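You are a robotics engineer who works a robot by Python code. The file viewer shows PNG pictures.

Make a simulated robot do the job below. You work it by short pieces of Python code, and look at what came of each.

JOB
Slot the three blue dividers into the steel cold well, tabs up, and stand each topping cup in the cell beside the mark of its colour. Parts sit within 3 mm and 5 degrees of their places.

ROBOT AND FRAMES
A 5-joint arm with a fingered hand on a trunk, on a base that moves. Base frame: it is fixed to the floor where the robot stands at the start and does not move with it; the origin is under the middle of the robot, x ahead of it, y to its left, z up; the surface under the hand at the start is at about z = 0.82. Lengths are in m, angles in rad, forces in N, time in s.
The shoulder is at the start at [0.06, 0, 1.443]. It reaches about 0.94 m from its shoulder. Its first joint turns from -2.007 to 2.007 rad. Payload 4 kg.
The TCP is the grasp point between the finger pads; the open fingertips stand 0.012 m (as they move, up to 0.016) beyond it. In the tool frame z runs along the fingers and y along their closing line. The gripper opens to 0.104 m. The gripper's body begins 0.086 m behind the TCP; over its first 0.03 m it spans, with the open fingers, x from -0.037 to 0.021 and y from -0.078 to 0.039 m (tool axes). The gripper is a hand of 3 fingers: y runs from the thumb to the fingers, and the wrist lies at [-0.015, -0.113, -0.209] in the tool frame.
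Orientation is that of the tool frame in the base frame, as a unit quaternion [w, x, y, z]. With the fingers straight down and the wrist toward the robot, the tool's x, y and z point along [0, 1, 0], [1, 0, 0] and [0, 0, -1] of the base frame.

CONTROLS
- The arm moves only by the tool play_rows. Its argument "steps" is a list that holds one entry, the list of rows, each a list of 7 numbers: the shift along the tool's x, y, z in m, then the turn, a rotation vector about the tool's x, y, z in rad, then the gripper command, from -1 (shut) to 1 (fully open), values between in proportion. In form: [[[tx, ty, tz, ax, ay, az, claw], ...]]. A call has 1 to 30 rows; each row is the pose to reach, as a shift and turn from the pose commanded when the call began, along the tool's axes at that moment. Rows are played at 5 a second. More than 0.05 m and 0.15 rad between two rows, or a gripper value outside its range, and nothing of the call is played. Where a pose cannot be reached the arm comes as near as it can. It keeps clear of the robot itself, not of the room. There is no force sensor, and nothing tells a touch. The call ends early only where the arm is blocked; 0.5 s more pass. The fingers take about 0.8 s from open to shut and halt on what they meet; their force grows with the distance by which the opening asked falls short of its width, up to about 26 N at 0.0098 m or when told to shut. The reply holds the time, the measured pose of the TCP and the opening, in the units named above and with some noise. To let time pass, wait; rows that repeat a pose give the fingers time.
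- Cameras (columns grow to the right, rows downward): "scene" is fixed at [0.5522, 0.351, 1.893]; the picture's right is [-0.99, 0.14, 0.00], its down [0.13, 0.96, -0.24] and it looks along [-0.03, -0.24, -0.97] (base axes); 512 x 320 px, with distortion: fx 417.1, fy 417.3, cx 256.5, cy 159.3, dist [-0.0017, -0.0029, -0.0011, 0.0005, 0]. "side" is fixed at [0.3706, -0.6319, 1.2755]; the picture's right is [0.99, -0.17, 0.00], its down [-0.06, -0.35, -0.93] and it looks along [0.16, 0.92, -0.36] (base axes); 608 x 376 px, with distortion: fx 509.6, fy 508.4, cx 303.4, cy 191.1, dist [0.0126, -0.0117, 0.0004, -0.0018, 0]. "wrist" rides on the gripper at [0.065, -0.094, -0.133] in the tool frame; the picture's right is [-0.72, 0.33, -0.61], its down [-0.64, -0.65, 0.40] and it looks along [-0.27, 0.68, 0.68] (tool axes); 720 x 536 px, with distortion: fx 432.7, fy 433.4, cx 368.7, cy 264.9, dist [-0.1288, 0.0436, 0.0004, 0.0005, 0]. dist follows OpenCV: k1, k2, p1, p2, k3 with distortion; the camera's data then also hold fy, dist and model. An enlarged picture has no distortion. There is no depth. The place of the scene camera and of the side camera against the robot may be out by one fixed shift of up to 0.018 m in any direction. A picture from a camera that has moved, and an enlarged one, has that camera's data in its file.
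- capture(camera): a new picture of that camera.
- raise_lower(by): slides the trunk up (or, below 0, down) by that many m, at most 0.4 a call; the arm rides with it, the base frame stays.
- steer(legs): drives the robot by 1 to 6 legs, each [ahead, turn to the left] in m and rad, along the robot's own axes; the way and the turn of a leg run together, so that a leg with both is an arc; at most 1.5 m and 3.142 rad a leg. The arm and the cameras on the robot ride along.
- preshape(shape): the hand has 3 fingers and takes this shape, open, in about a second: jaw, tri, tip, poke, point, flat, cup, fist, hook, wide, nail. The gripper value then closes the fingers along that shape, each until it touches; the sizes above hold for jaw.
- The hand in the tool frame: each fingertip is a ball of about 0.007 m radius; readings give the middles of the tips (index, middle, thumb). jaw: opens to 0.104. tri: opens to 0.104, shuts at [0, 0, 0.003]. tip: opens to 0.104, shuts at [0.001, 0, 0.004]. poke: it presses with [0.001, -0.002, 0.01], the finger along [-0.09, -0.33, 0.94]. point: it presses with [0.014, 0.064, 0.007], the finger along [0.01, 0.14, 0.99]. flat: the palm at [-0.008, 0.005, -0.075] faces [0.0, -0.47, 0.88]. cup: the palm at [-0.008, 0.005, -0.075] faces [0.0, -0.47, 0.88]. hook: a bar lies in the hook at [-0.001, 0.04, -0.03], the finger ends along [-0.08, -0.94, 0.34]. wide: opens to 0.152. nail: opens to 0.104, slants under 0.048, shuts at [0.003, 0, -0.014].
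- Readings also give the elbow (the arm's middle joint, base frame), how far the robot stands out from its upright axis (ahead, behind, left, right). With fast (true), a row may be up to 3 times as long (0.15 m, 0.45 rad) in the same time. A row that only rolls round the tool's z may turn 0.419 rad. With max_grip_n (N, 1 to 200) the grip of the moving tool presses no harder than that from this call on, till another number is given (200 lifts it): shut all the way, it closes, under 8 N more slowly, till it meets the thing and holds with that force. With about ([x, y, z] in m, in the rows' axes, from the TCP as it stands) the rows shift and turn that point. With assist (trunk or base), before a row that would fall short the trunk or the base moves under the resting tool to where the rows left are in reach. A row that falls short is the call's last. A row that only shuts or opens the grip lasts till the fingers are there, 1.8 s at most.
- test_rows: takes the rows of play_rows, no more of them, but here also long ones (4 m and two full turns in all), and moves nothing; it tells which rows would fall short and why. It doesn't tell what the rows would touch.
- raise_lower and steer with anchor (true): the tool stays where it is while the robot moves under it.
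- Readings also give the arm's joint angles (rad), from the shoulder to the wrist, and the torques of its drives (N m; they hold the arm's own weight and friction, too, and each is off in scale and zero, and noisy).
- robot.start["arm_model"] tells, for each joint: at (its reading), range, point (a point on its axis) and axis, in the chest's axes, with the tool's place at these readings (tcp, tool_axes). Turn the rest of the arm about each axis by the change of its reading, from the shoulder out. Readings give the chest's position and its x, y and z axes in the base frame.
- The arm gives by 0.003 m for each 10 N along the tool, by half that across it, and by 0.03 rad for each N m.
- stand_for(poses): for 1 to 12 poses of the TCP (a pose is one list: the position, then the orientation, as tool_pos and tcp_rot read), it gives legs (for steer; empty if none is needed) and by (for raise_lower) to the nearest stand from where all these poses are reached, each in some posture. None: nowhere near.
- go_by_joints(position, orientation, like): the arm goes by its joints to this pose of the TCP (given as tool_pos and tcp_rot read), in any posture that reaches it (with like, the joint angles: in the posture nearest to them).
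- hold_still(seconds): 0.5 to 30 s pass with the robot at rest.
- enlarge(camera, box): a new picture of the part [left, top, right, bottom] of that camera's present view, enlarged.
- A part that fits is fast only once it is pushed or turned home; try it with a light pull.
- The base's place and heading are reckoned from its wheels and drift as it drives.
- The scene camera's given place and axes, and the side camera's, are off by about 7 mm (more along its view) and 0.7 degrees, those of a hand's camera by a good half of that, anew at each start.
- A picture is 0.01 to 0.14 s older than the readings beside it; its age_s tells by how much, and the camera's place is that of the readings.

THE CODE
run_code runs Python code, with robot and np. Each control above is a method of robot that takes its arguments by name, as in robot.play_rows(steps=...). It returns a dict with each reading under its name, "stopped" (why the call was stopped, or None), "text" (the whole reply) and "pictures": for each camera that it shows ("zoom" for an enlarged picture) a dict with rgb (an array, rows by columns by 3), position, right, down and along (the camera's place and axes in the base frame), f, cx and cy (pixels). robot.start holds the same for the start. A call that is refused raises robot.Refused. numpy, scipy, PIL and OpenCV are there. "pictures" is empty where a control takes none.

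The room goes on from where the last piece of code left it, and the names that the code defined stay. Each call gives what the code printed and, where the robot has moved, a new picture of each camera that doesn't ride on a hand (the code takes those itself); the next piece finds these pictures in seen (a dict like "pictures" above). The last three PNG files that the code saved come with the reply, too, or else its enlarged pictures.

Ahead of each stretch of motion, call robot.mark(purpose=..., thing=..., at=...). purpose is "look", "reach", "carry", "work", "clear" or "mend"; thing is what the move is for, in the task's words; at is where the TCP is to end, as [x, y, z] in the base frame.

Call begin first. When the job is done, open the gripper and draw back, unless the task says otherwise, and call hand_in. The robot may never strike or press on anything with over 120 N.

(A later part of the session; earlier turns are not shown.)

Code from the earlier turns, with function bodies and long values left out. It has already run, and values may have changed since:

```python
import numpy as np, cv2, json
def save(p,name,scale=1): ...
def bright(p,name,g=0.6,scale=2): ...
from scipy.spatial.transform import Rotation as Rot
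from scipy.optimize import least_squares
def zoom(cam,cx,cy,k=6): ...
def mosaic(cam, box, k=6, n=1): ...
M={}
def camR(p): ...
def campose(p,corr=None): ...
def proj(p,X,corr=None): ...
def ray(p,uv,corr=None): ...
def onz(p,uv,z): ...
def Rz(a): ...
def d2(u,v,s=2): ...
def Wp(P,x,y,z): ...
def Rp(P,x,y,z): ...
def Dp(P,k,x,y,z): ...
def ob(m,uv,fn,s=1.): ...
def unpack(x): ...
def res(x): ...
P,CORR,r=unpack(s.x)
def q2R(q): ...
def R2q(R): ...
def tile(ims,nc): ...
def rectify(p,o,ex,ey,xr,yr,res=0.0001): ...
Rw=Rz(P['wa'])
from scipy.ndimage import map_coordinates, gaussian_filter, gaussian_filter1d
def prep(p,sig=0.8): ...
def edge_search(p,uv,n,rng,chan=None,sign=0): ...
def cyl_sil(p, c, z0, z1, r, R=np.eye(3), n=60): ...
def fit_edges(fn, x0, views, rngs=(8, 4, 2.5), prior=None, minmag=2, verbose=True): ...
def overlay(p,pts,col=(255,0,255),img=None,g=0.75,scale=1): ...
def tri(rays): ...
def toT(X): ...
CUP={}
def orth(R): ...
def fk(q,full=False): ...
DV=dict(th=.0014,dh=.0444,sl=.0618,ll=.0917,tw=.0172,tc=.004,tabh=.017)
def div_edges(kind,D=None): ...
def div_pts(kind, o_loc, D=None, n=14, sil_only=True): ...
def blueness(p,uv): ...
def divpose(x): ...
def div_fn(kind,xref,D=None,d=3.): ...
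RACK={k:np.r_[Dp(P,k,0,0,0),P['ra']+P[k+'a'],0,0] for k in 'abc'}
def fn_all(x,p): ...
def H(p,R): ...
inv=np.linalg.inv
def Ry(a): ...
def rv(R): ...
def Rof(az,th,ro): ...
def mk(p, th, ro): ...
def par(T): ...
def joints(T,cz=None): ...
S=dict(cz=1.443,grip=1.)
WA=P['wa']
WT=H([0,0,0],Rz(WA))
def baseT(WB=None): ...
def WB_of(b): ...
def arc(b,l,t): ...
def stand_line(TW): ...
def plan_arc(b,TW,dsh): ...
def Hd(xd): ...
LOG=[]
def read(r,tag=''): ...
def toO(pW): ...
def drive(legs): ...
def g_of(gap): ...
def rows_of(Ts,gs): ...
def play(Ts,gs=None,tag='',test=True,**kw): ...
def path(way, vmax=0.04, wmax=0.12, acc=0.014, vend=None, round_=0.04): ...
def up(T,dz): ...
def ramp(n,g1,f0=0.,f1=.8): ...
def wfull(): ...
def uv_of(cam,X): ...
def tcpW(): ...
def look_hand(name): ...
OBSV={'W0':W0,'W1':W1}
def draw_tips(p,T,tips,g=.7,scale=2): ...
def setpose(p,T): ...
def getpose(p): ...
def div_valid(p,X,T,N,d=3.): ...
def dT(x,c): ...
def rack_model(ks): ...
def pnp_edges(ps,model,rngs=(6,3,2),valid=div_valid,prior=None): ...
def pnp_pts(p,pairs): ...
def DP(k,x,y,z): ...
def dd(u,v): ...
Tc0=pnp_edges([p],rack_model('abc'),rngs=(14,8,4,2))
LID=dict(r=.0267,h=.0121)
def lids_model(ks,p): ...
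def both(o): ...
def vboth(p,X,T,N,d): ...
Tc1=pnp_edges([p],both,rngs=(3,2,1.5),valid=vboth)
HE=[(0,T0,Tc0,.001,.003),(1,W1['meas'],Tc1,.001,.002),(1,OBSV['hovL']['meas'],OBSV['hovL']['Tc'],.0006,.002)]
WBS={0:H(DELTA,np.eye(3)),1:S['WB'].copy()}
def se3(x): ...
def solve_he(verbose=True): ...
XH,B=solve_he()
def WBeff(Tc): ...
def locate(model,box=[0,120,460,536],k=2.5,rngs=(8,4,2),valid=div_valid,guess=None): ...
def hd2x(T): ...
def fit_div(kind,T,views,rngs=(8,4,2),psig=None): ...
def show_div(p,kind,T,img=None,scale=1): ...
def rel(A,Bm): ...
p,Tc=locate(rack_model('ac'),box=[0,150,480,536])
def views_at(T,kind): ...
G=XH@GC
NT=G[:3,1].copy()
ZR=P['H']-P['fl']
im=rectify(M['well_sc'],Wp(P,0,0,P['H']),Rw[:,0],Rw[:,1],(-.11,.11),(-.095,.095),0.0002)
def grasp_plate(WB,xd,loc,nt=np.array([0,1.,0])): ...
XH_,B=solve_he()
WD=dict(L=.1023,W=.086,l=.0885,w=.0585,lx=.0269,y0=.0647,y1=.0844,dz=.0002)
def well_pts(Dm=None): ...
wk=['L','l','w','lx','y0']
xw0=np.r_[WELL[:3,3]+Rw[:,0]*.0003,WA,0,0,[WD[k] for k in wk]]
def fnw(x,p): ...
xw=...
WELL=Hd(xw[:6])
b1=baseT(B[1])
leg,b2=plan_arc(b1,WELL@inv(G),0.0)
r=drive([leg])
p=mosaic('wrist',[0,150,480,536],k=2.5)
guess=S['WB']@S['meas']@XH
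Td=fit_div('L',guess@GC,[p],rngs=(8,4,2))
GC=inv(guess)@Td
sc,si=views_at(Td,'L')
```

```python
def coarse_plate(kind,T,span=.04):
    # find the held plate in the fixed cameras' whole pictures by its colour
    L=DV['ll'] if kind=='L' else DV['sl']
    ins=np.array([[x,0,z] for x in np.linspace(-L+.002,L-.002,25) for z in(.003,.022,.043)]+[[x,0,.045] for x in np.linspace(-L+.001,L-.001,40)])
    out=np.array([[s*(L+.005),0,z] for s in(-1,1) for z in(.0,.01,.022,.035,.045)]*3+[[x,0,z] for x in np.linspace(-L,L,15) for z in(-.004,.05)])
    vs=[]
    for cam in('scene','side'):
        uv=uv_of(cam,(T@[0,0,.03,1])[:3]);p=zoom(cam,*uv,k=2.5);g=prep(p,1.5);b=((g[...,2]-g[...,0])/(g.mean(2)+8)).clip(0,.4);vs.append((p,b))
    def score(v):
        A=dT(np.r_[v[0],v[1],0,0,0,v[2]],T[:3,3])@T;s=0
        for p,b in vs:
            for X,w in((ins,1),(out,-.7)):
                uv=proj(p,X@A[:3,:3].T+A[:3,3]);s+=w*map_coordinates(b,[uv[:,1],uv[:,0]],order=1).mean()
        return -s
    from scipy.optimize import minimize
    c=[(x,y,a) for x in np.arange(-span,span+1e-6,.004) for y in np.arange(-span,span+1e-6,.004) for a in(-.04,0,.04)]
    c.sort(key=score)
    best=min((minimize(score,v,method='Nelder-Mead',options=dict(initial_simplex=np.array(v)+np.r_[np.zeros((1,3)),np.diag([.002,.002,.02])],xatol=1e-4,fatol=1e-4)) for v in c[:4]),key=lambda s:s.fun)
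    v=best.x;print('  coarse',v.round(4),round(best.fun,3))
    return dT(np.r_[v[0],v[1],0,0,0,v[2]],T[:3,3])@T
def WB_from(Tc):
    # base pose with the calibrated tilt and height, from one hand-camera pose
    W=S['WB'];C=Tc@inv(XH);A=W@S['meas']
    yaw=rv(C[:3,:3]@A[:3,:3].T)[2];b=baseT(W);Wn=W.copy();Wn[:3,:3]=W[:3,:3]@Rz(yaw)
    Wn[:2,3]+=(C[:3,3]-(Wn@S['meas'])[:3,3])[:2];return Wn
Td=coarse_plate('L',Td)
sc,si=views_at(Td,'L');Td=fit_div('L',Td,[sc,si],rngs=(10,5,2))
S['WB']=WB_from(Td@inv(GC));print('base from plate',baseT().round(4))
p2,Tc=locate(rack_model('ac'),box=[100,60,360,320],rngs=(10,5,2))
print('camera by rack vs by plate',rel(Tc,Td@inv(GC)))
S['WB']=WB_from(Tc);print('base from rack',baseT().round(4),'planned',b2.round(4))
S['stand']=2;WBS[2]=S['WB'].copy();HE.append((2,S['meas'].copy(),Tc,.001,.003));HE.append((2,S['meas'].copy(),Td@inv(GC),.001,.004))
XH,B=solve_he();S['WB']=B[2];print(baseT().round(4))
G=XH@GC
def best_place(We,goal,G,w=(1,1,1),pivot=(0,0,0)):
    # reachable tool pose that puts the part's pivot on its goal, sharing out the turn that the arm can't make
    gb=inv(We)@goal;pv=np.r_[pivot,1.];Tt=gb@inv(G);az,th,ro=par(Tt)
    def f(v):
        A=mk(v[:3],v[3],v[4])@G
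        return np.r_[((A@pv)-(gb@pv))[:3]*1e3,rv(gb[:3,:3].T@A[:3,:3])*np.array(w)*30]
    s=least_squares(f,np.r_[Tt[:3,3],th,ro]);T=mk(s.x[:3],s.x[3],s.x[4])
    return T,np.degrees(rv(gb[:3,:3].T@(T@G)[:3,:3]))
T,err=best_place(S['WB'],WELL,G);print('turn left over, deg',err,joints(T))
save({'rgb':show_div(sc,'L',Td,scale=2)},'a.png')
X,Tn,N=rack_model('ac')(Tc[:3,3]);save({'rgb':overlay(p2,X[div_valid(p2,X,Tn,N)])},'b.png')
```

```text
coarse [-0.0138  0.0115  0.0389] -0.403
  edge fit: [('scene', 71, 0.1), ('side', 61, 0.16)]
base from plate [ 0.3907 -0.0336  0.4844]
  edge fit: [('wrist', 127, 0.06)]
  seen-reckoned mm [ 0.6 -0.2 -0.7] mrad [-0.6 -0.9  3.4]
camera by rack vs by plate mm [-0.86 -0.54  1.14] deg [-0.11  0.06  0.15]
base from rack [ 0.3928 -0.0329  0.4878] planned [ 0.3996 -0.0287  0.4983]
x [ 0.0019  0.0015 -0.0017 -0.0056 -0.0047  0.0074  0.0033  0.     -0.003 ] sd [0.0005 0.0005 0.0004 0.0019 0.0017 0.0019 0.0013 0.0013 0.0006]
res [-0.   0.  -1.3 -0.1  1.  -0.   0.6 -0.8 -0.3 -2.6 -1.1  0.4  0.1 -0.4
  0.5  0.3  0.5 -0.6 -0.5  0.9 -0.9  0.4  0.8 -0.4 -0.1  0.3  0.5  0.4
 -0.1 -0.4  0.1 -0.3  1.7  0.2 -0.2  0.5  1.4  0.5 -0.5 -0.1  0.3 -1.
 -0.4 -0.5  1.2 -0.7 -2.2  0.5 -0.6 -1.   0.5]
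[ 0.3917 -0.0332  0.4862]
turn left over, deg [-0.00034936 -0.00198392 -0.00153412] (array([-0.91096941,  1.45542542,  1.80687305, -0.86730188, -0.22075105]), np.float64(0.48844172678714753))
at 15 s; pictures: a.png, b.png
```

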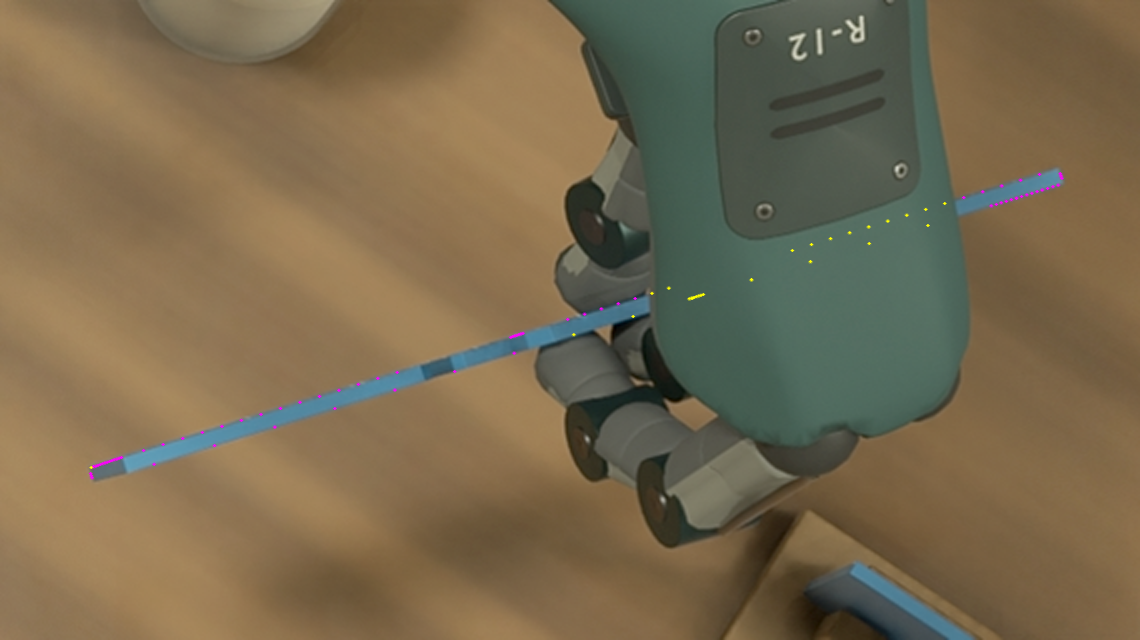

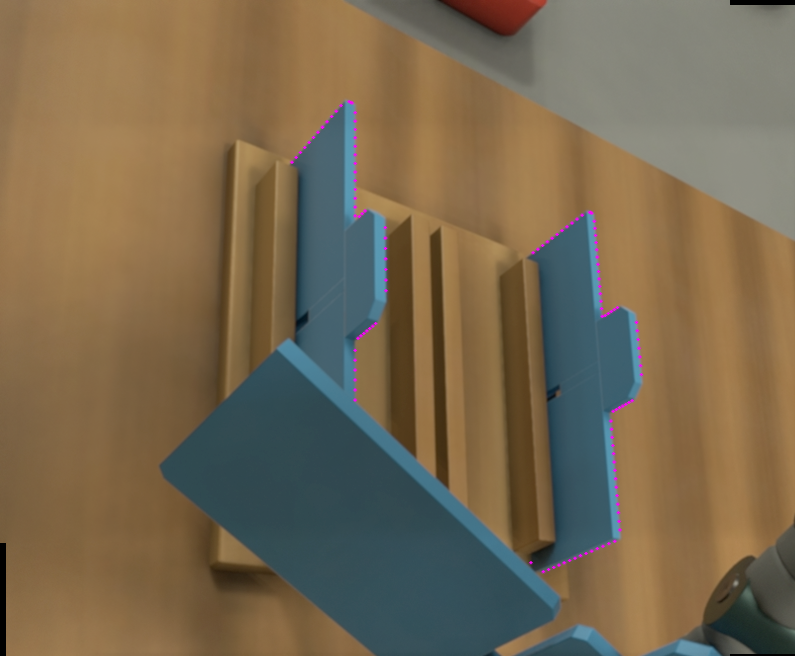

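```python
b=baseT();print(best_place(WB_of(b+[.005,0,0]),WELL,G)[1])
goal=WELL@H([0,0,ZR+.008],np.eye(3))
Th,err=best_place(S['WB'],goal,G);print(err,Th[2,3],S['cmd'][2,3])
via=Th.copy();via[2,3]=S['cmd'][2,3]
Ts=path([via,Th],vmax=.04,acc=.012,vend=.004,round_=[(.09,.04)])
for T in Ts:
    A=inv(WT)@S['WB']@T@G;print(A[:3,3].round(3),end=' ')
robot.mark(purpose='carry',thing='long blue divider',at=toO((WELL@inv(G))[:3,3]))
r=play(Ts,tag='over well L')
pw=mosaic('wrist',[0,100,520,536],k=2.5);setpose(pw,S['WB']@S['meas']@XH)
Td=getpose(pw)@GC
X,Tn,N=well_pts();Xw=X@WELL[:3,:3].T+WELL[:3,3]
save({'rgb':overlay(pw,Xw,img=show_div(pw,'L',Td))},'a.png')
sc,si=views_at(Td,'L')
save({'rgb':show_div(sc,'L',Td,scale=2)},'b.png');save({'rgb':show_div(si,'L',Td,scale=1.5)},'c.png')
```

```text
[0.01114881 0.06600795 0.05090989]
[0.00041441 0.00235531 0.00182135] 0.9418479398991724 0.9904474328229844
[0.121 0.42  0.933] [0.141 0.43  0.933] [0.172 0.444 0.932] [0.208 0.457 0.932] [0.245 0.467 0.932] [0.283 0.475 0.932] [0.321 0.48  0.932] [0.36  0.482 0.932] [0.398 0.48  0.932] [0.436 0.476 0.932] [0.474 0.469 0.929] [0.503 0.461 0.921] [0.519 0.455 0.906] [0.523 0.454 0.891] [0.523 0.454 0.883] over well L t 18.6 stopped None gap 0.0003 | meas-cmd mm [ 0.4  1.2 -0.3] mrad [-0.9 -2.8  3.8] cz 1.4427 q [-0.913  1.304  1.946 -0.857 -0.225]
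{"joints allow a turn about the tool's z of": [0.0, 0.0]}
at 19 s; pictures: scene, side, a.png, b.png, c.png
```

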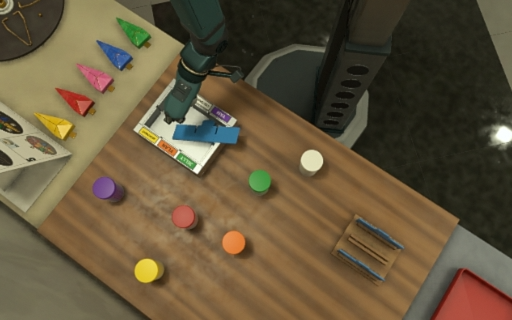

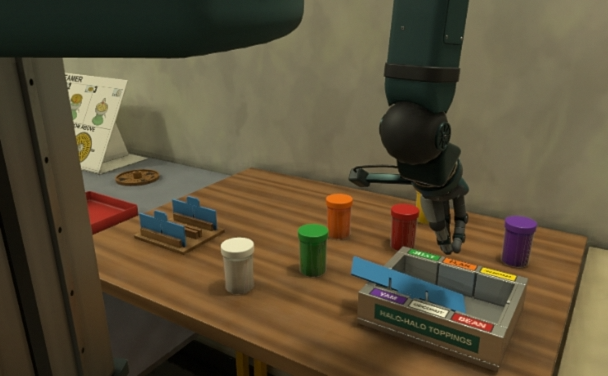

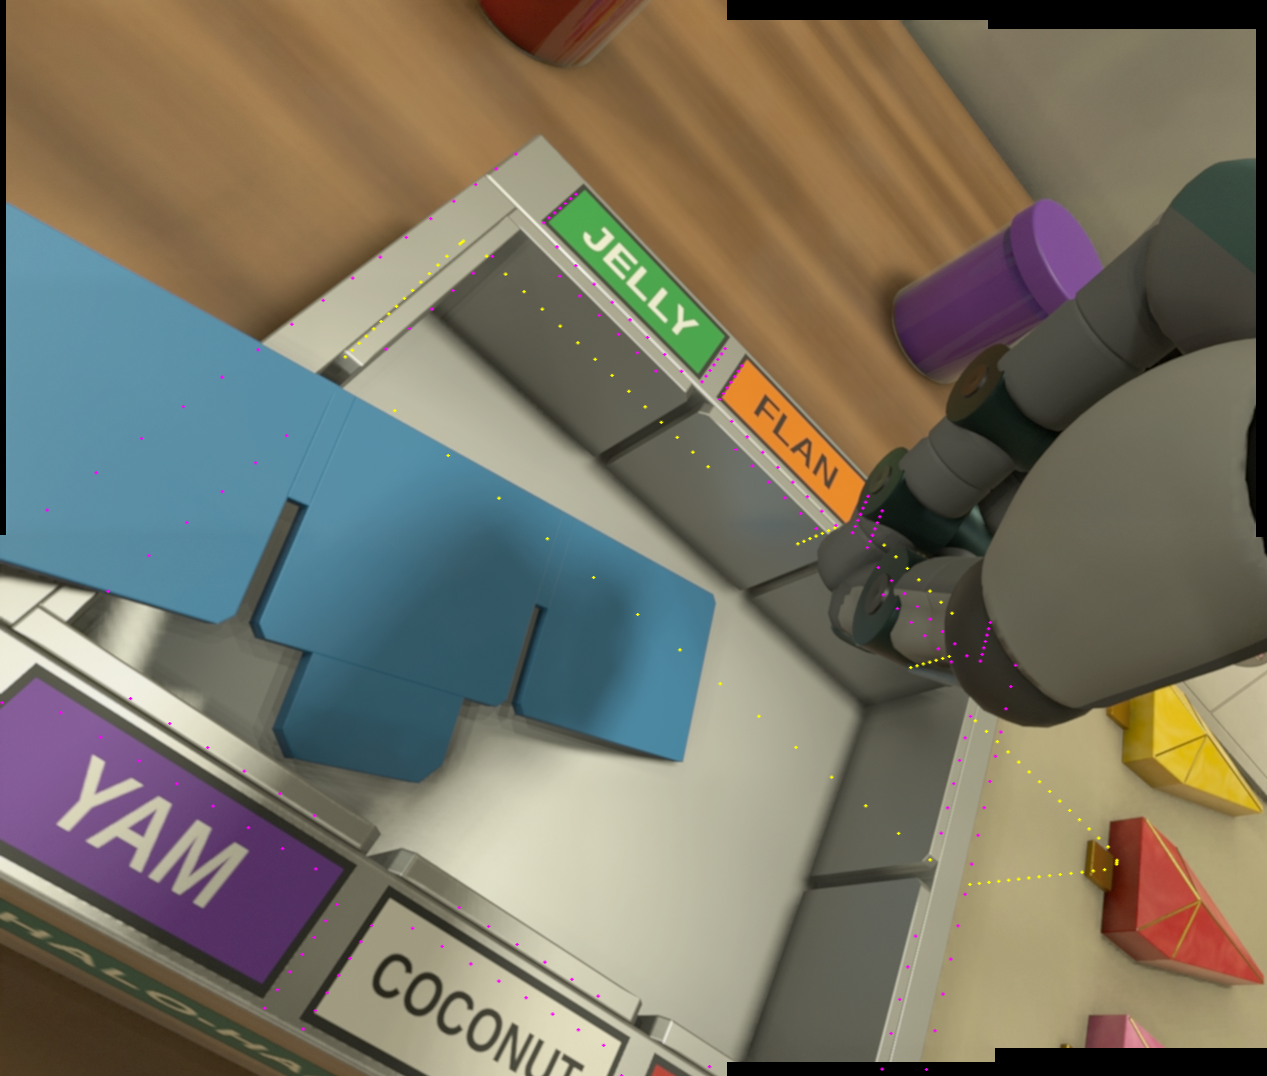

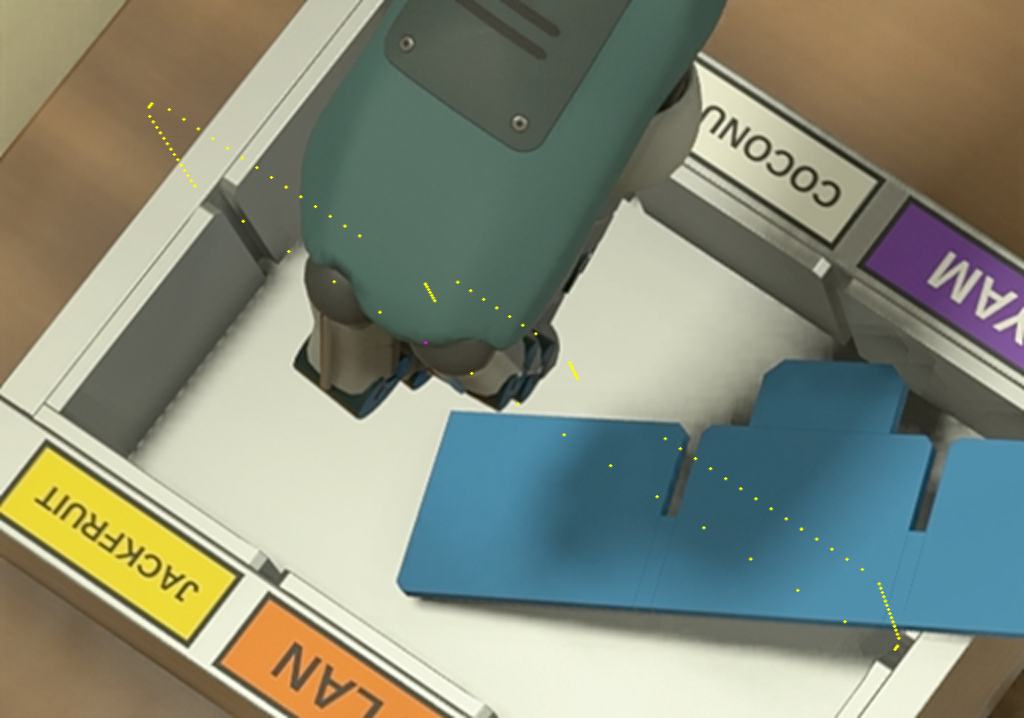

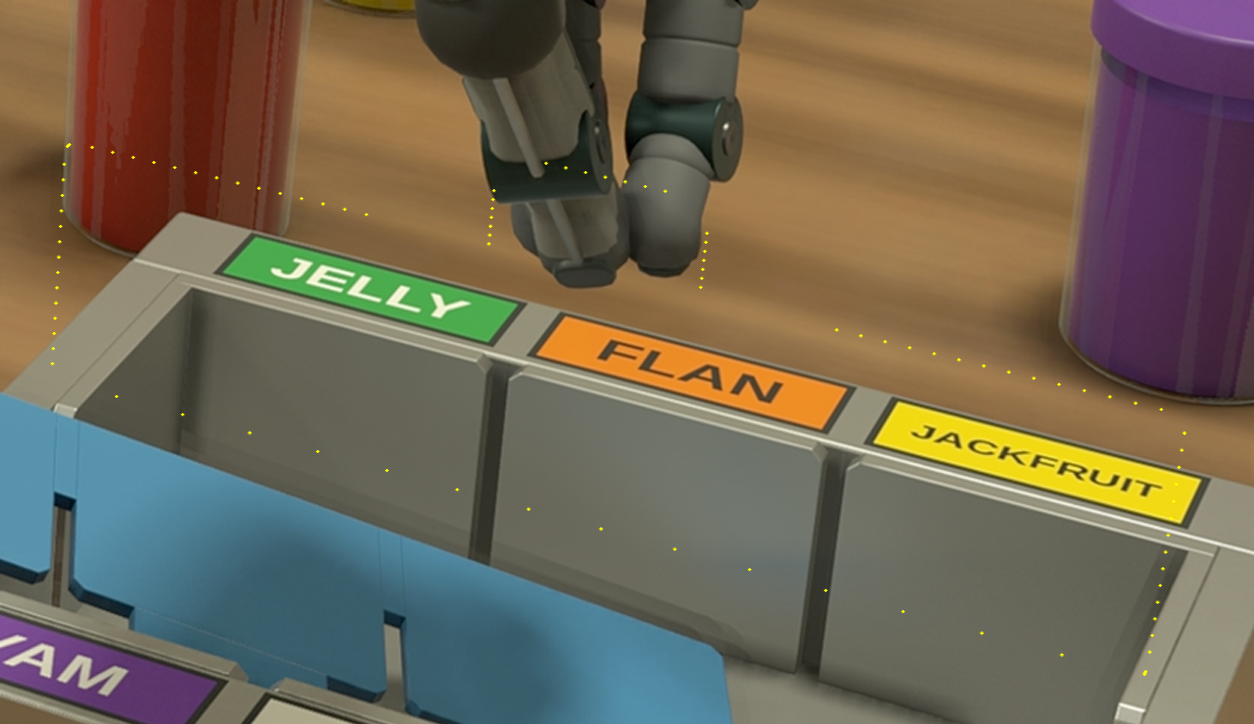

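```python
print(r['text'])
def fit_cup(k,c0,cams=('scene','side'),tilt=False,rngs=(6,3,2),views=None):
    vs=views or [zoom(cam,*uv_of(cam,c0)) for cam in cams]
    x0=np.r_[c0[:3],0,0]
    def fn(x,p):
        X,T,near=cyl_sil(p,x[:3],-LID['h'],-.0004,LID['r'],Rot.from_rotvec([x[3],x[4],0]).as_matrix());return X,T
    return fit_edges(fn,x0,vs,rngs=rngs,prior=lambda x:(x-x0)/np.array([.01,.01,.003,.05 if tilt else 1e-4,.05 if tilt else 1e-4]),verbose=False),vs
for k in CUP:
    x_,_=fit_cup(k,CUP[k][:3],cams=('scene',) if k=='yellow' else ('scene','side'));print(k,((x_[:3]-CUP[k][:3])*1e3).round(1))
def fit_signed(fn,x0,views,rngs,prior=None,minmag=3,verbose=True):
    # like fit_edges, but only edges that get brighter along the model's normal
    x=np.array(x0,float)
    for rng in rngs:
        data=[]
        for p in views:
            X,T,N=fn(x,p);uv=proj(p,X);t=proj(p,X+T*1e-4)-uv;t/=np.linalg.norm(t,axis=1,keepdims=True)
            n=np.stack([t[:,1],-t[:,0]],1);n*=np.sign((n*(proj(p,X+N*1e-4)-uv)).sum(1))[:,None]
            off,mag,ok=edge_search(p,uv,n,rng,[.33,.34,.33],1);ok&=mag>minmag
            q=uv+off[:,None]*n
            ok&=(blueness(p,q+3*n)<.12)&(blueness(p,q-3*n)<.3)
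            data.append((p,q,n,ok))
        def rs(x):
            o=[(((proj(p,fn(x,p)[0])-q)*n).sum(1))[ok] for p,q,n,ok in data]
            if prior is not None:o.append(prior(x))
            return np.concatenate(o)
        x=least_squares(rs,x,loss='cauchy',f_scale=max(0.5,rng/5),x_scale=1e-3).x
    if verbose: print('  signed fit:',[(p['cam'],int(ok.sum()),round(float(np.median(np.abs(((proj(p,fn(x,p)[0])-q)*n).sum(1)[ok]))),2)) for p,q,n,ok in data if ok.any()])
    return x,data
WD.update(lx=.0269,y0=.0647,y1=.0844,l=.0885,w=.0585)
def well_pts(Dm=None):
    # normals point from dark to bright
    Dm=Dm or WD;X=[];T=[];N=[]
    def seg(a,b,nn,m,z=0.):
        a,b=np.array(a,float),np.array(b,float);u=((np.arange(m)+1)/(m+1))[:,None]
        X.append(np.c_[a+(b-a)*u,np.full(m,ZR+z)]);T.append(np.tile(np.r_[(b-a)/np.linalg.norm(b-a),0],(m,1)));N.append(np.tile(np.r_[nn,0],(m,1)))
    for sy in(-1,1):
        for cx in(-.06,0,.06):
            for sx in(-1,1): seg((cx+sx*Dm['lx'],sy*Dm['y0']),(cx+sx*Dm['lx'],sy*Dm['y1']),(sx,0),8,Dm['dz'])
            seg((cx-Dm['lx'],sy*Dm['y0']),(cx+Dm['lx'],sy*Dm['y0']),(0,-sy),8,Dm['dz'])
            seg((cx-Dm['lx'],sy*Dm['y1']),(cx+Dm['lx'],sy*Dm['y1']),(0,sy),8,Dm['dz'])
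            seg((cx-.022,sy*Dm['w']),(cx+.022,sy*Dm['w']),(0,sy),5)
    for sx in(-1,1):
        seg((sx*Dm['L'],-.085),(sx*Dm['L'],.085),(-sx,0),20)
        for sy in(-1,1): seg((sx*Dm['l'],sy*.006),(sx*Dm['l'],sy*.056),(sx,0),6)
    return np.concatenate(X),np.concatenate(T),np.concatenate(N)
wk=['L','l','w','lx','y0','y1','dz']
xw0=np.r_[hd2x(WELL),[WD[k] for k in wk]]
def fnw(x,p):
    Dm=dict(WD);Dm.update(zip(wk,x[6:]));c,R=divpose(x);X,T,N=well_pts(Dm);return X@R.T+c,T@R.T,N@R.T
xw,_=fit_signed(fnw,xw0,[M['well_sc'],M['well_si']],(2.5,1.5),prior=lambda x:(x-xw0)/np.r_[[.002]*3,.01,.002,.002,[.0005]*7])
print(xw.round(5),rel(WELL,Hd(xw)));WD.update(zip(wk,xw[6:]));WELL=Hd(xw[:6]);WELL0=WELL.copy()
def fit_well(views,T=None,rngs=(4,2,1.5),sig=(.003,.003,.003,.02,.02,.02)):
    x0=hd2x(WELL if T is None else T);X,Tn,N=well_pts()
    def fn(x,p): c,R=divpose(x);return X@R.T+c,Tn@R.T,N@R.T
    x,data=fit_signed(fn,x0,views,rngs,prior=lambda x:(x-x0)/np.array(sig));return Hd(x)
sc=mosaic('scene',[128,74,250,180]);si=mosaic('side',[340,238,534,374])
print('well moved',rel(WELL,fit_well([sc,si])))
def WP(x,y,z=ZR): return (WELL@[x,y,z,1])[:3]
pnp_pts(pw,[(WP(-WD['L'],.086),(541,135)),(WP(-.0869,.0844),(584,185)),(WP(-.0331,.0647),(704,380)),(WP(-.0331,-.0647),(354,867)),(WP(-.0331,-.0844),(263,997)),(WP(.0269,-.0647),(630,1040)),(WP(-.0869,-.0647),(36,664)),(WP(.0885,.0585,0),(866,707))])
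def cam_by_well(p,rngs=(4,2,1.5)):
    Tw=fit_well([p],rngs=rngs,sig=(.01,.01,.01,.05,.05,.05));Tc=WELL@inv(Tw)@getpose(p);setpose(p,Tc)
    A=S['WB']@S['meas'];C=Tc@inv(XH)
    print('  seen-reckoned mm',(toT(C[:3,3]-A[:3,3])*1e3).round(1),'mrad',(toT(rv(C[:3,:3]@A[:3,:3].T))*1e3).round(1));return Tc
Tc=cam_by_well(pw)
L=DV['ll'];t=DV['th'];h=DV['dh']
pairs=[((L,h),(683,761)),((L,.002),(716,601)),((-.013,.062),(286,757)),((.013,.062),(420,782)),((-.017,h),(311,652)),((.017,h),(465,697)),((.028,.0225),(537,604)),((-.0321,.0225),(288,498))]
# lying plate: its +y face is up, x to the right, z (tab) toward the robot
Rl=WELL[:3,:3]@Rz(.55)@np.array([[1,0,0],[0,0,-1],[0,1,0.]]);Tl=H(WP(-.06,0,.03),Rl)
s=least_squares(lambda v:np.concatenate([proj(pw,(Tl@se3(v)@[a,t,b,1])[:3])[0]-uv for (a,b),uv in pairs]),np.zeros(6));print(s.fun.round(1));Tl=Tl@se3(s.x)
def fit_div(kind,T,views,rngs=(8,4,2),psig=None):
    ps=np.array([.005,.005,.005,.08,.08,.05]) if psig is None else psig
    for i,rng in enumerate(rngs):
        cache={id(p):div_pts(kind,(inv(T)@np.r_[campose(p)[0],1])[:3]) for p in views}
        def fn(x,p):
            A=T@se3(x);R=A[:3,:3];X,Tn,N=cache[id(p)];Xw,Tw,Nw=X@R.T+A[:3,3],Tn@R.T,N@R.T
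            return Xw,Tw,div_valid(p,Xw,Tw,Nw,rng+1.)
        T=T@se3(fit_edges(fn,np.zeros(6),views,rngs=(rng,),verbose=i==len(rngs)-1,prior=lambda x:x/ps))
    return T
Tl=fit_div('L',Tl,[pw,sc,si]);E=inv(WELL)@Tl;print(E.round(4))
for a,b in[(-L,0),(-L,h),(L,0),(L,h),(-.013,.062),(.013,.062)]: print(a,b,(E@[a,0,b,1])[:3].round(4))
save({'rgb':show_div(sc,'L',Tl,scale=1.5)},'a.png');save({'rgb':show_div(si,'L',Tl)},'b.png')
```

```text
t: 18.6
tool_pos: [0.708, -0.0051, 0.9415]
tcp_rot: [0.087, 0.369, 0.925, 0.013]
finger_gap: 0.0003
shape: jaw
fingertips: [[0.0059, 0.002, 0.0028], [-0.0118, 0.0022, 0.0033], [0.0002, -0.0042, 0.0006]]
joint angles: [-0.913, 1.304, 0.0, 1.946, 0.0, -0.857, -0.225]
joint torques: [-1.06, -15.78, 0.53, -2.65, 0.04, -1.03, 0.05]
elbow: [0.6036, -0.0879, 1.4976]
joints allow a turn about the tool's z of: [0.0, 0.0]
trunk travel left (down, up): [-0.956, 0.034]
robot x, y, heading: [0.2785, -0.2758, -0.27]
stands out: [0.375, 0.286, 0.417, 0.326]
chest position: [0.2777, -0.2747, 1.4427]
chest axes: [[0.963, -0.2696, -0.0001], [0.2696, 0.963, -0.0002], [0.0001, 0.0001, 1.0]]
white [ 0.2  0.1 -0. ]
green [ 0.2  0.  -0. ]
red [ 0.2  0.1 -0.1]
orange [ 0.3 -0.1 -0.2]
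yellow [ 0.2  0.1 -0.7]
purple [ 0.2 -0.  -0.1]
  signed fit: [('scene', 286, 0.39), ('side', 286, 0.19)]
[ 6.9200e-01 -1.4130e-02  8.3055e-01 -7.3647e-01  1.0000e-04  1.2100e-03
  1.0215e-01  8.8630e-02  5.8580e-02  2.6920e-02  6.4640e-02  8.4470e-02
  4.9000e-04] mm [-0.16 -0.05 -0.18] deg [ 0.01  0.   -0.02]
  signed fit: [('scene', 231, 0.48), ('side', 267, 0.15)]
well moved mm [0.1  0.06 0.  ] deg [-0. -0.  0.]
pnp [ 1.3 -1.3  0.4 -0.5 -4.5  1.3  2.2 -0.6 -0.5  1.7 -1.4 -1.   0.2 -0.4
  2.2  0.9]
  signed fit: [('wrist', 165, 0.13)]
  seen-reckoned mm [ 0.3 -3.6  1.5] mrad [ 1.6 -2.6  1.5]
[-0.6  0.1  2.6  0.4  5.4  1.4 -3.7  0.6  0.6 -0.5 -2.  -0.8 -0.9 -0.3
 -1.5 -0.9]
  edge fit: [('wrist', 71, 0.44), ('scene', 91, 0.64), ('side', 61, 0.09)]
[[ 0.8597  0.3473  0.3747 -0.0615]
 [ 0.4001 -0.0017 -0.9165  0.0085]
 [-0.3176  0.9378 -0.1404  0.0361]
 [ 0.      0.      0.      1.    ]]
-0.0917 0 [-0.1403 -0.0282  0.0652]
-0.0917 0.045 [-0.1234 -0.0694  0.0589]
0.0917 0 [0.0174 0.0452 0.007 ]
0.0917 0.045 [0.0342 0.0039 0.0006]
-0.013 0.062 [-0.0494 -0.0535  0.0315]
0.013 0.062 [-0.0271 -0.0431  0.0232]
at 19 s; pictures: a.png, b.png
```

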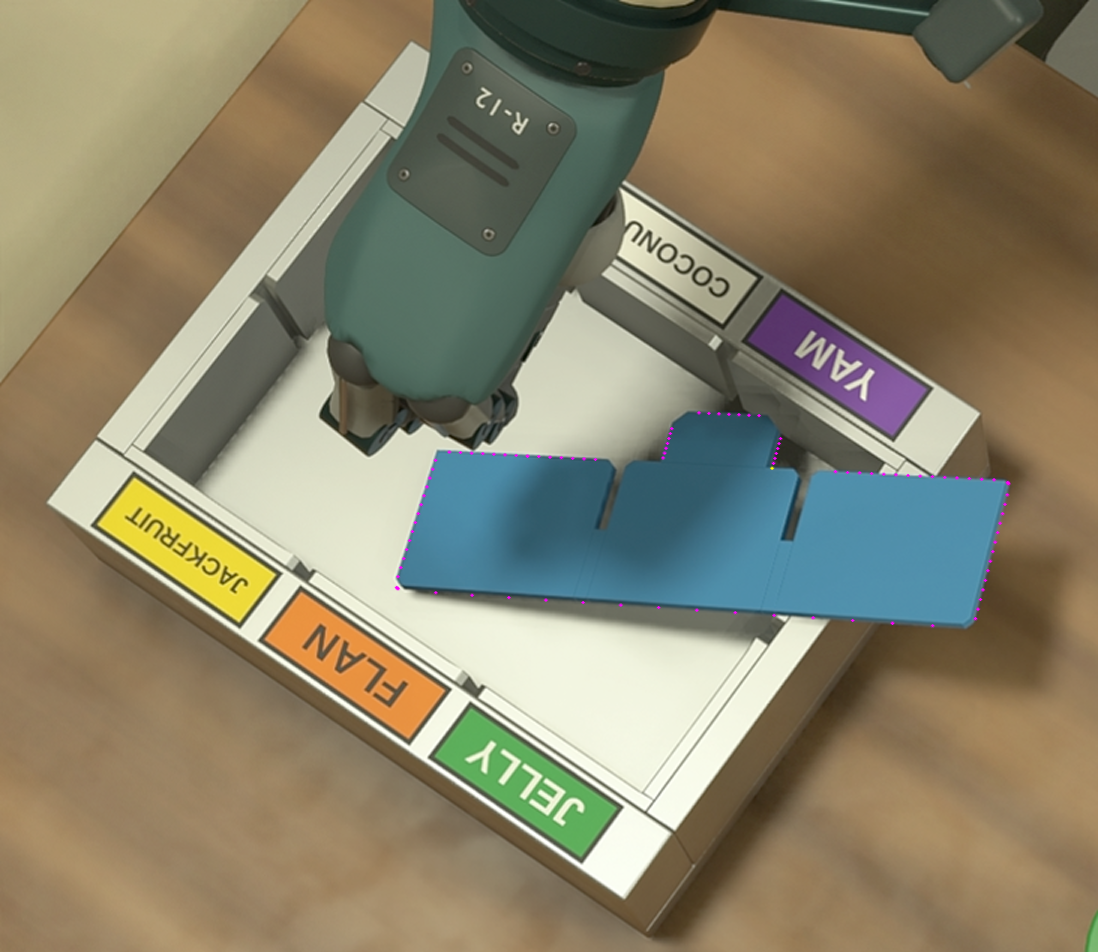

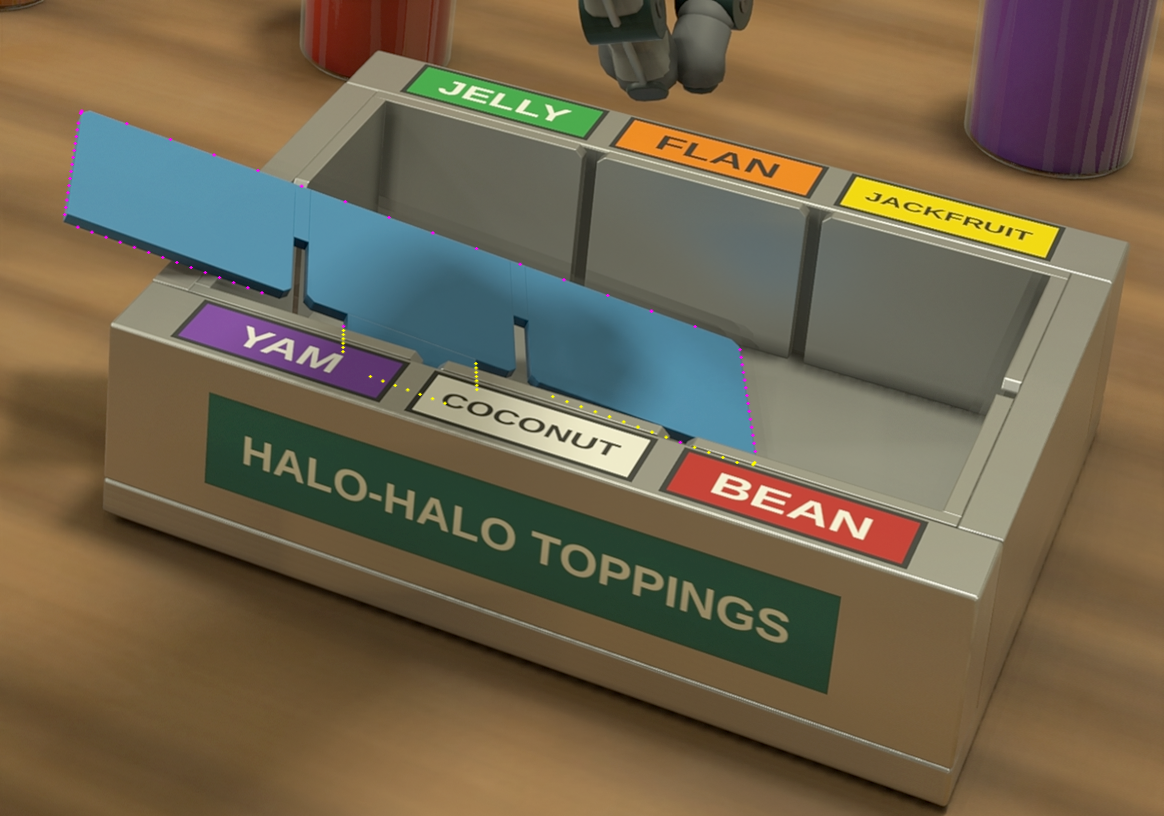

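```python
HE.append((2,S['meas'].copy(),Tc,.0006,.002));XH,B=solve_he();S['WB']=B[2];print(baseT().round(4))
cs=campose(dict(cam='side'))[0];print('side cam',toT(cs).round(3),(inv(S['WB'])@np.r_[cs,1]).round(3))
for nm in('W0','W1','hovL'):
    p=OBSV[nm]['full'];Tc_={'W0':Tc0,'W1':Tc1,'hovL':OBSV['hovL']['Tc']}[nm];setpose(p,Tc_);print(nm,(inv(Tc_)@np.r_[cs,1]).round(2),proj(p,cs).round(0))
def grasp_flat(WB,Tp,loc,nt):
    BW=inv(WB);p=(BW@Tp@np.r_[loc,1])[:3];Rb=(BW@Tp)[:3,:3]
    best=None
    for ro in(2.7,-2.7):
        s=least_squares(lambda v:Rb.T@mk(p,*v)[:3,:3]@nt-[0,-1,0],[2.2,ro])
        T=mk(p,*s.x);z=Rb.T@T[:3,2];print('  ',s.x,s.cost,np.degrees(np.arctan2(z[0],-z[2])))
        if s.cost<1e-8 and abs(s.x[1])<3.0: best=T
    return best
for nt in(np.array([0,1.,0]),NT):
    Tg=grasp_flat(S['WB'],Tl,[-.076,0,.030],nt);print(joints(Tg));Gn=inv(S['WB']@Tg)@Tl
    TW=WELL@H([0,0,0],Rz(np.pi))@inv(Gn)
    w_,a_=stand_line(TW);print('place azimuth',np.degrees(np.arctan2(a_[1],a_[0])))
    for dsh in(-.06,-.1):
        leg,b3=plan_arc(baseT(),TW,dsh);print(leg,b3,joints(inv(WB_of(b3))@TW))
TO=S['OB']@inv(S['WB'])@TW
print(robot.stand_for(poses=[[*map(float,TO[:3,3]),*R2q(TO[:3,:3])]])['text'])
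bright(robot.enlarge(camera='scene',box=[200,0,460,160])['pictures']['zoom'],'a.png',.5,2)
bright(robot.enlarge(camera='side',box=[0,0,400,247])['pictures']['zoom'],'b.png',.5,1.5)
```

```text
x [ 0.0023  0.0022 -0.0017 -0.0027 -0.0067  0.0058  0.0027 -0.0012 -0.0024] sd [0.0004 0.0004 0.0003 0.0015 0.0015 0.0015 0.0012 0.001  0.0005]
res [-0.   0.  -1.3 -0.1  0.3 -0.  -0.3 -0.3 -0.3 -3.3 -2.1  0.7  0.3 -0.6
  0.8  0.3  0.4 -0.4 -0.1  0.8 -0.6  0.4  0.7 -0.2 -0.7 -0.4  0.9  0.1
 -0.1 -0.7 -0.5 -1.   2.1 -0.1 -0.2  0.3  0.7  0.8 -1.   0.2  1.2 -1.2
  1.2  0.6 -0.5 -0.2  0.5 -1.  -0.5 -0.4  1.2 -0.7 -2.1  0.5 -0.6 -1.1
  0.5]
[ 0.3908 -0.0352  0.4816]
side cam [ 0.699 -0.222  1.279] [ 0.188 -0.305  1.284  1.   ]
W0 [ 0.61  0.41 -0.48  1.  ] [[-151.  -87.]]
W1 [0.76 0.16 0.47 1.  ] [[1058.  407.]]
hovL [ 0.48  0.87 -0.21  1.  ] [[-17590. -32375.]]
   [2.20780032 3.58569946] 5.381546656462951e-25 29.713366887862307
   [ 2.20780032 -2.69748585] 2.207112679453022e-23 29.713366888055923
(array([-1.24915766,  1.74798113,  1.83181191, -1.37171821, -2.6975379 ]), np.float64(0.4821877442573257))
place azimuth 123.3421595322943
[ 0.55538083 -0.95386185] [ 0.92536503 -0.03270579 -0.47226393] (array([-2.62493876,  1.6954492 ,  1.1267201 , -0.48539863,  0.76006827]), np.float64(0.6267956112416967))
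[ 0.59351305 -1.07396955] [ 0.95533758 -0.06650019 -0.59237163] (array([-2.74504646,  1.79519006,  0.84146502, -0.29988441,  0.76006827]), np.float64(0.6641107281817086))
   [2.30209682 3.62339674] 1.9415589568828085e-24 32.81571780907978
   [ 2.30209682 -2.65978856] 2.076836443348333e-27 32.81571780915282
(array([-1.25140233,  1.68166544,  1.87694682, -1.2562383 , -2.65985066]), np.float64(0.4706795958432962))
place azimuth 121.07522096389455
[ 0.52494241 -0.95341541] [ 0.89608548 -0.03272964 -0.47181749] (array([-2.58492677,  1.70369269,  1.21345588, -0.66989915,  0.77018941]), np.float64(0.6128856760361816))
[ 0.56097967 -1.07944018] [ 0.92404293 -0.06622838 -0.59784226] (array([-2.71095154,  1.774568  ,  0.97923328, -0.50655187,  0.77018941]), np.float64(0.6477311600061547))
legs: None
by: None
at 19 s; pictures: scene, side, a.png, b.png
```

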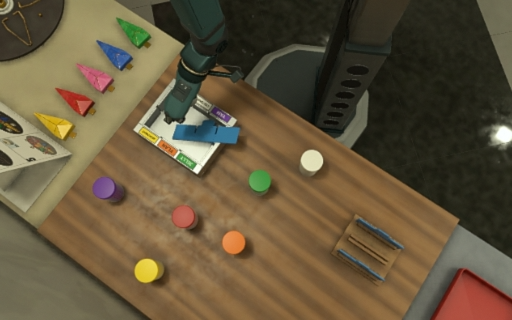

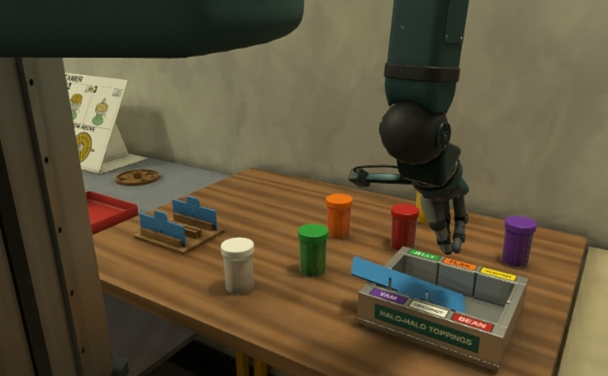

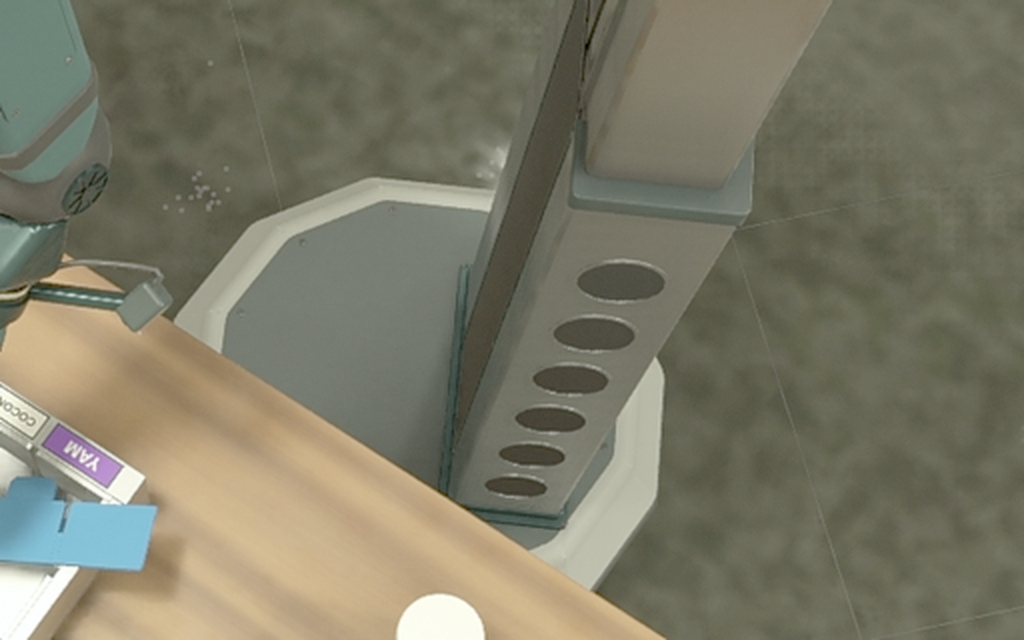

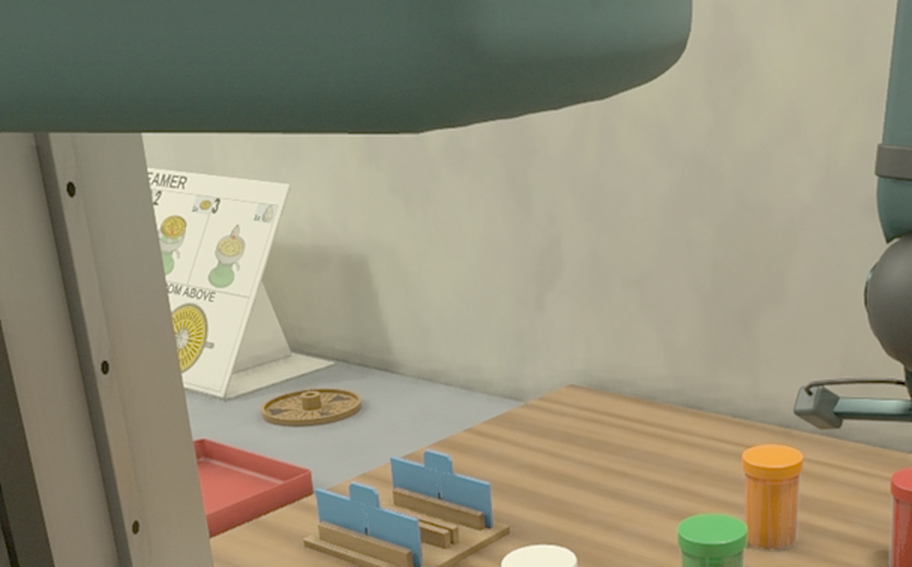

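```python
We=WBeff(Tc)
LOCF=[-.076,0,.030]
Tg=grasp_flat(We,Tl,LOCF,NT)
def fix(T): az,th,ro=par(T);return mk(T[:3,3],th,ro)
Tpre=Tg@H([-.005,0,-.047],np.eye(3));Tpre=fix(Tpre)
print(joints(Tpre),(inv(WELL)@We@Tpre)[:3,3].round(4))
via=up(Tpre,.075)
Ts=path([via,Tpre],vmax=.04,wmax=.14,acc=.014,vend=.005,round_=[(.12,.035)]);print(len(Ts))
HP=np.array([[.006,.018,.004],[-.011,.018,.004],[0,-.018,.003],[.008,.033,-.012],[-.013,.033,-.012],[.012,.036,-.04],[-.016,.036,-.04],[.02,.03,-.086],[-.028,.03,-.086],[0,-.03,-.015],[0,-.045,-.05],[.065,-.094,-.133]])
for T in Ts:
    A=inv(WELL)@We@T;q=HP@A[:3,:3].T+A[:3,3];i=q[:,2].argmin();print(A[:3,3].round(3),'lowest',q[i].round(3),joints(T)[0].round(2))
print(robot.test_rows(steps=[rows_of(Ts,[0]*len(Ts))])['text'])
```

```text
[2.30220581 3.62342048] 1.9892553751069857e-24 32.833919058526604
   [ 2.30220581 -2.65976483] 1.9597630046943855e-27 32.8339190586003
(array([-1.29840475,  1.70852427,  1.97861302, -1.38462239, -2.65988905]), np.float64(0.4438907221909113)) [-0.1259 -0.0948  0.064 ]
24
[-0.004 -0.002  0.109] lowest [-0.003 -0.02   0.105] [-0.92  1.3   1.95 -0.86 -0.26]
[-0.009 -0.005  0.11 ] lowest [-0.007 -0.022  0.106] [-0.94  1.3   1.97 -0.87 -0.34]
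[-0.016 -0.009  0.112] lowest [-0.025  0.008  0.107] [-0.96  1.3   1.98 -0.89 -0.45]
[-0.023 -0.012  0.113] lowest [-0.033  0.003  0.108] [-0.98  1.3   2.   -0.91 -0.57]
[-0.03  -0.016  0.115] lowest [-0.041 -0.002  0.108] [-1.01  1.3   2.02 -0.94 -0.69]
[-0.037 -0.02   0.116] lowest [-0.049 -0.007  0.109] [-1.03  1.3   2.03 -0.96 -0.81]
[-0.043 -0.024  0.118] lowest [-0.056 -0.012  0.109] [-1.05  1.3   2.05 -0.98 -0.92]
[-0.05  -0.029  0.119] lowest [-0.063 -0.018  0.11 ] [-1.08  1.31  2.07 -1.01 -1.04]
[-0.056 -0.033  0.12 ] lowest [-0.07  -0.024  0.11 ] [-1.1   1.31  2.08 -1.04 -1.16]
[-0.063 -0.037  0.122] lowest [-0.076 -0.029  0.11 ] [-1.12  1.32  2.1  -1.07 -1.28]
[-0.069 -0.042  0.123] lowest [-0.082 -0.035  0.111] [-1.14  1.33  2.11 -1.1  -1.4 ]
[-0.075 -0.047  0.125] lowest [-0.088 -0.041  0.111] [-1.16  1.34  2.13 -1.13 -1.52]
[-0.081 -0.051  0.126] lowest [-0.093 -0.047  0.112] [-1.18  1.36  2.14 -1.16 -1.64]
[-0.087 -0.056  0.128] lowest [-0.118 -0.062  0.111] [-1.2   1.37  2.15 -1.19 -1.76]
[-0.093 -0.061  0.129] lowest [-0.121 -0.07   0.109] [-1.22  1.39  2.17 -1.22 -1.88]
[-0.098 -0.066  0.131] lowest [-0.124 -0.078  0.108] [-1.24  1.41  2.18 -1.25 -2.01]
[-0.104 -0.072  0.132] lowest [-0.126 -0.085  0.107] [-1.25  1.42  2.19 -1.29 -2.13]
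[-0.109 -0.077  0.134] lowest [-0.128 -0.092  0.107] [-1.27  1.44  2.19 -1.32 -2.26]
[-0.115 -0.083  0.134] lowest [-0.129 -0.098  0.105] [-1.28  1.46  2.2  -1.35 -2.38]
[-0.12  -0.088  0.131] lowest [-0.13  -0.104  0.101] [-1.29  1.5   2.19 -1.38 -2.51]
[-0.125 -0.094  0.119] lowest [-0.131 -0.138  0.087] [-1.3   1.55  2.16 -1.41 -2.63]
[-0.126 -0.095  0.092] lowest [-0.131 -0.139  0.06 ] [-1.3   1.63  2.07 -1.4  -2.66]
[-0.126 -0.095  0.073] lowest [-0.131 -0.139  0.041] [-1.3   1.68  2.01 -1.39 -2.66]
[-0.126 -0.095  0.064] lowest [-0.131 -0.139  0.032] [-1.3   1.71  1.98 -1.38 -2.66]
every row is in reach
fingertips at the last pose, as now bent (base frame): [[0.559, 0.009, 0.893], [0.549, 0.021, 0.898], [0.556, 0.011, 0.901]]
at 19 s; pictures: scene, side
```

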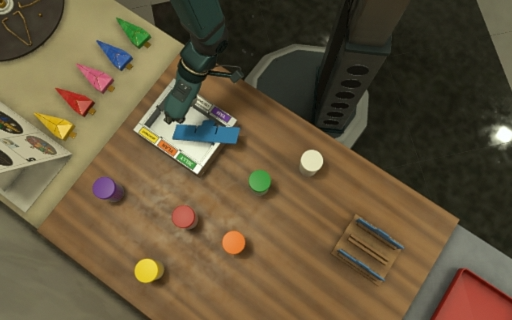

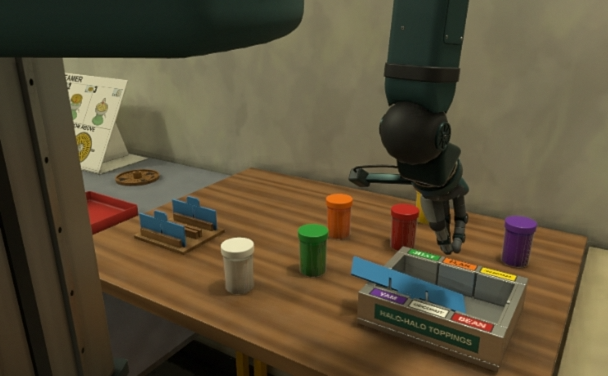

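```python
robot.mark(purpose='mend',thing='long blue divider',at=toO((We@Tg)[:3,3]))
r=play(Ts,ramp(len(Ts),g_of(.024),0.1,.6),'before end L',max_grip_n=200)
pw=mosaic('wrist',[0,0,520,536],k=2.5);setpose(pw,S['WB']@S['meas']@XH)
X,Tn,N=well_pts();Xw=X@WELL[:3,:3].T+WELL[:3,3]
save({'rgb':overlay(pw,Xw,img=show_div(pw,'L',Tl))},'a.png')
D=look_hand('preF')
save({'rgb':draw_tips(D['sc'],tcpW(),S['tips'])},'b.png');save({'rgb':draw_tips(D['si'],tcpW(),S['tips'])},'c.png')
```

```text
before end L t 23.6 stopped None gap 0.024 | meas-cmd mm [ 0.4  1.5 -0.2] mrad [ 1.6 -5.7  1.6] cz 1.4427 q [-1.297  1.71   1.974 -1.386 -2.665]
{"joints allow a turn about the tool's z of": [0.0, 0.0]}
at 24 s; pictures: scene, side, a.png, b.png, c.png
```

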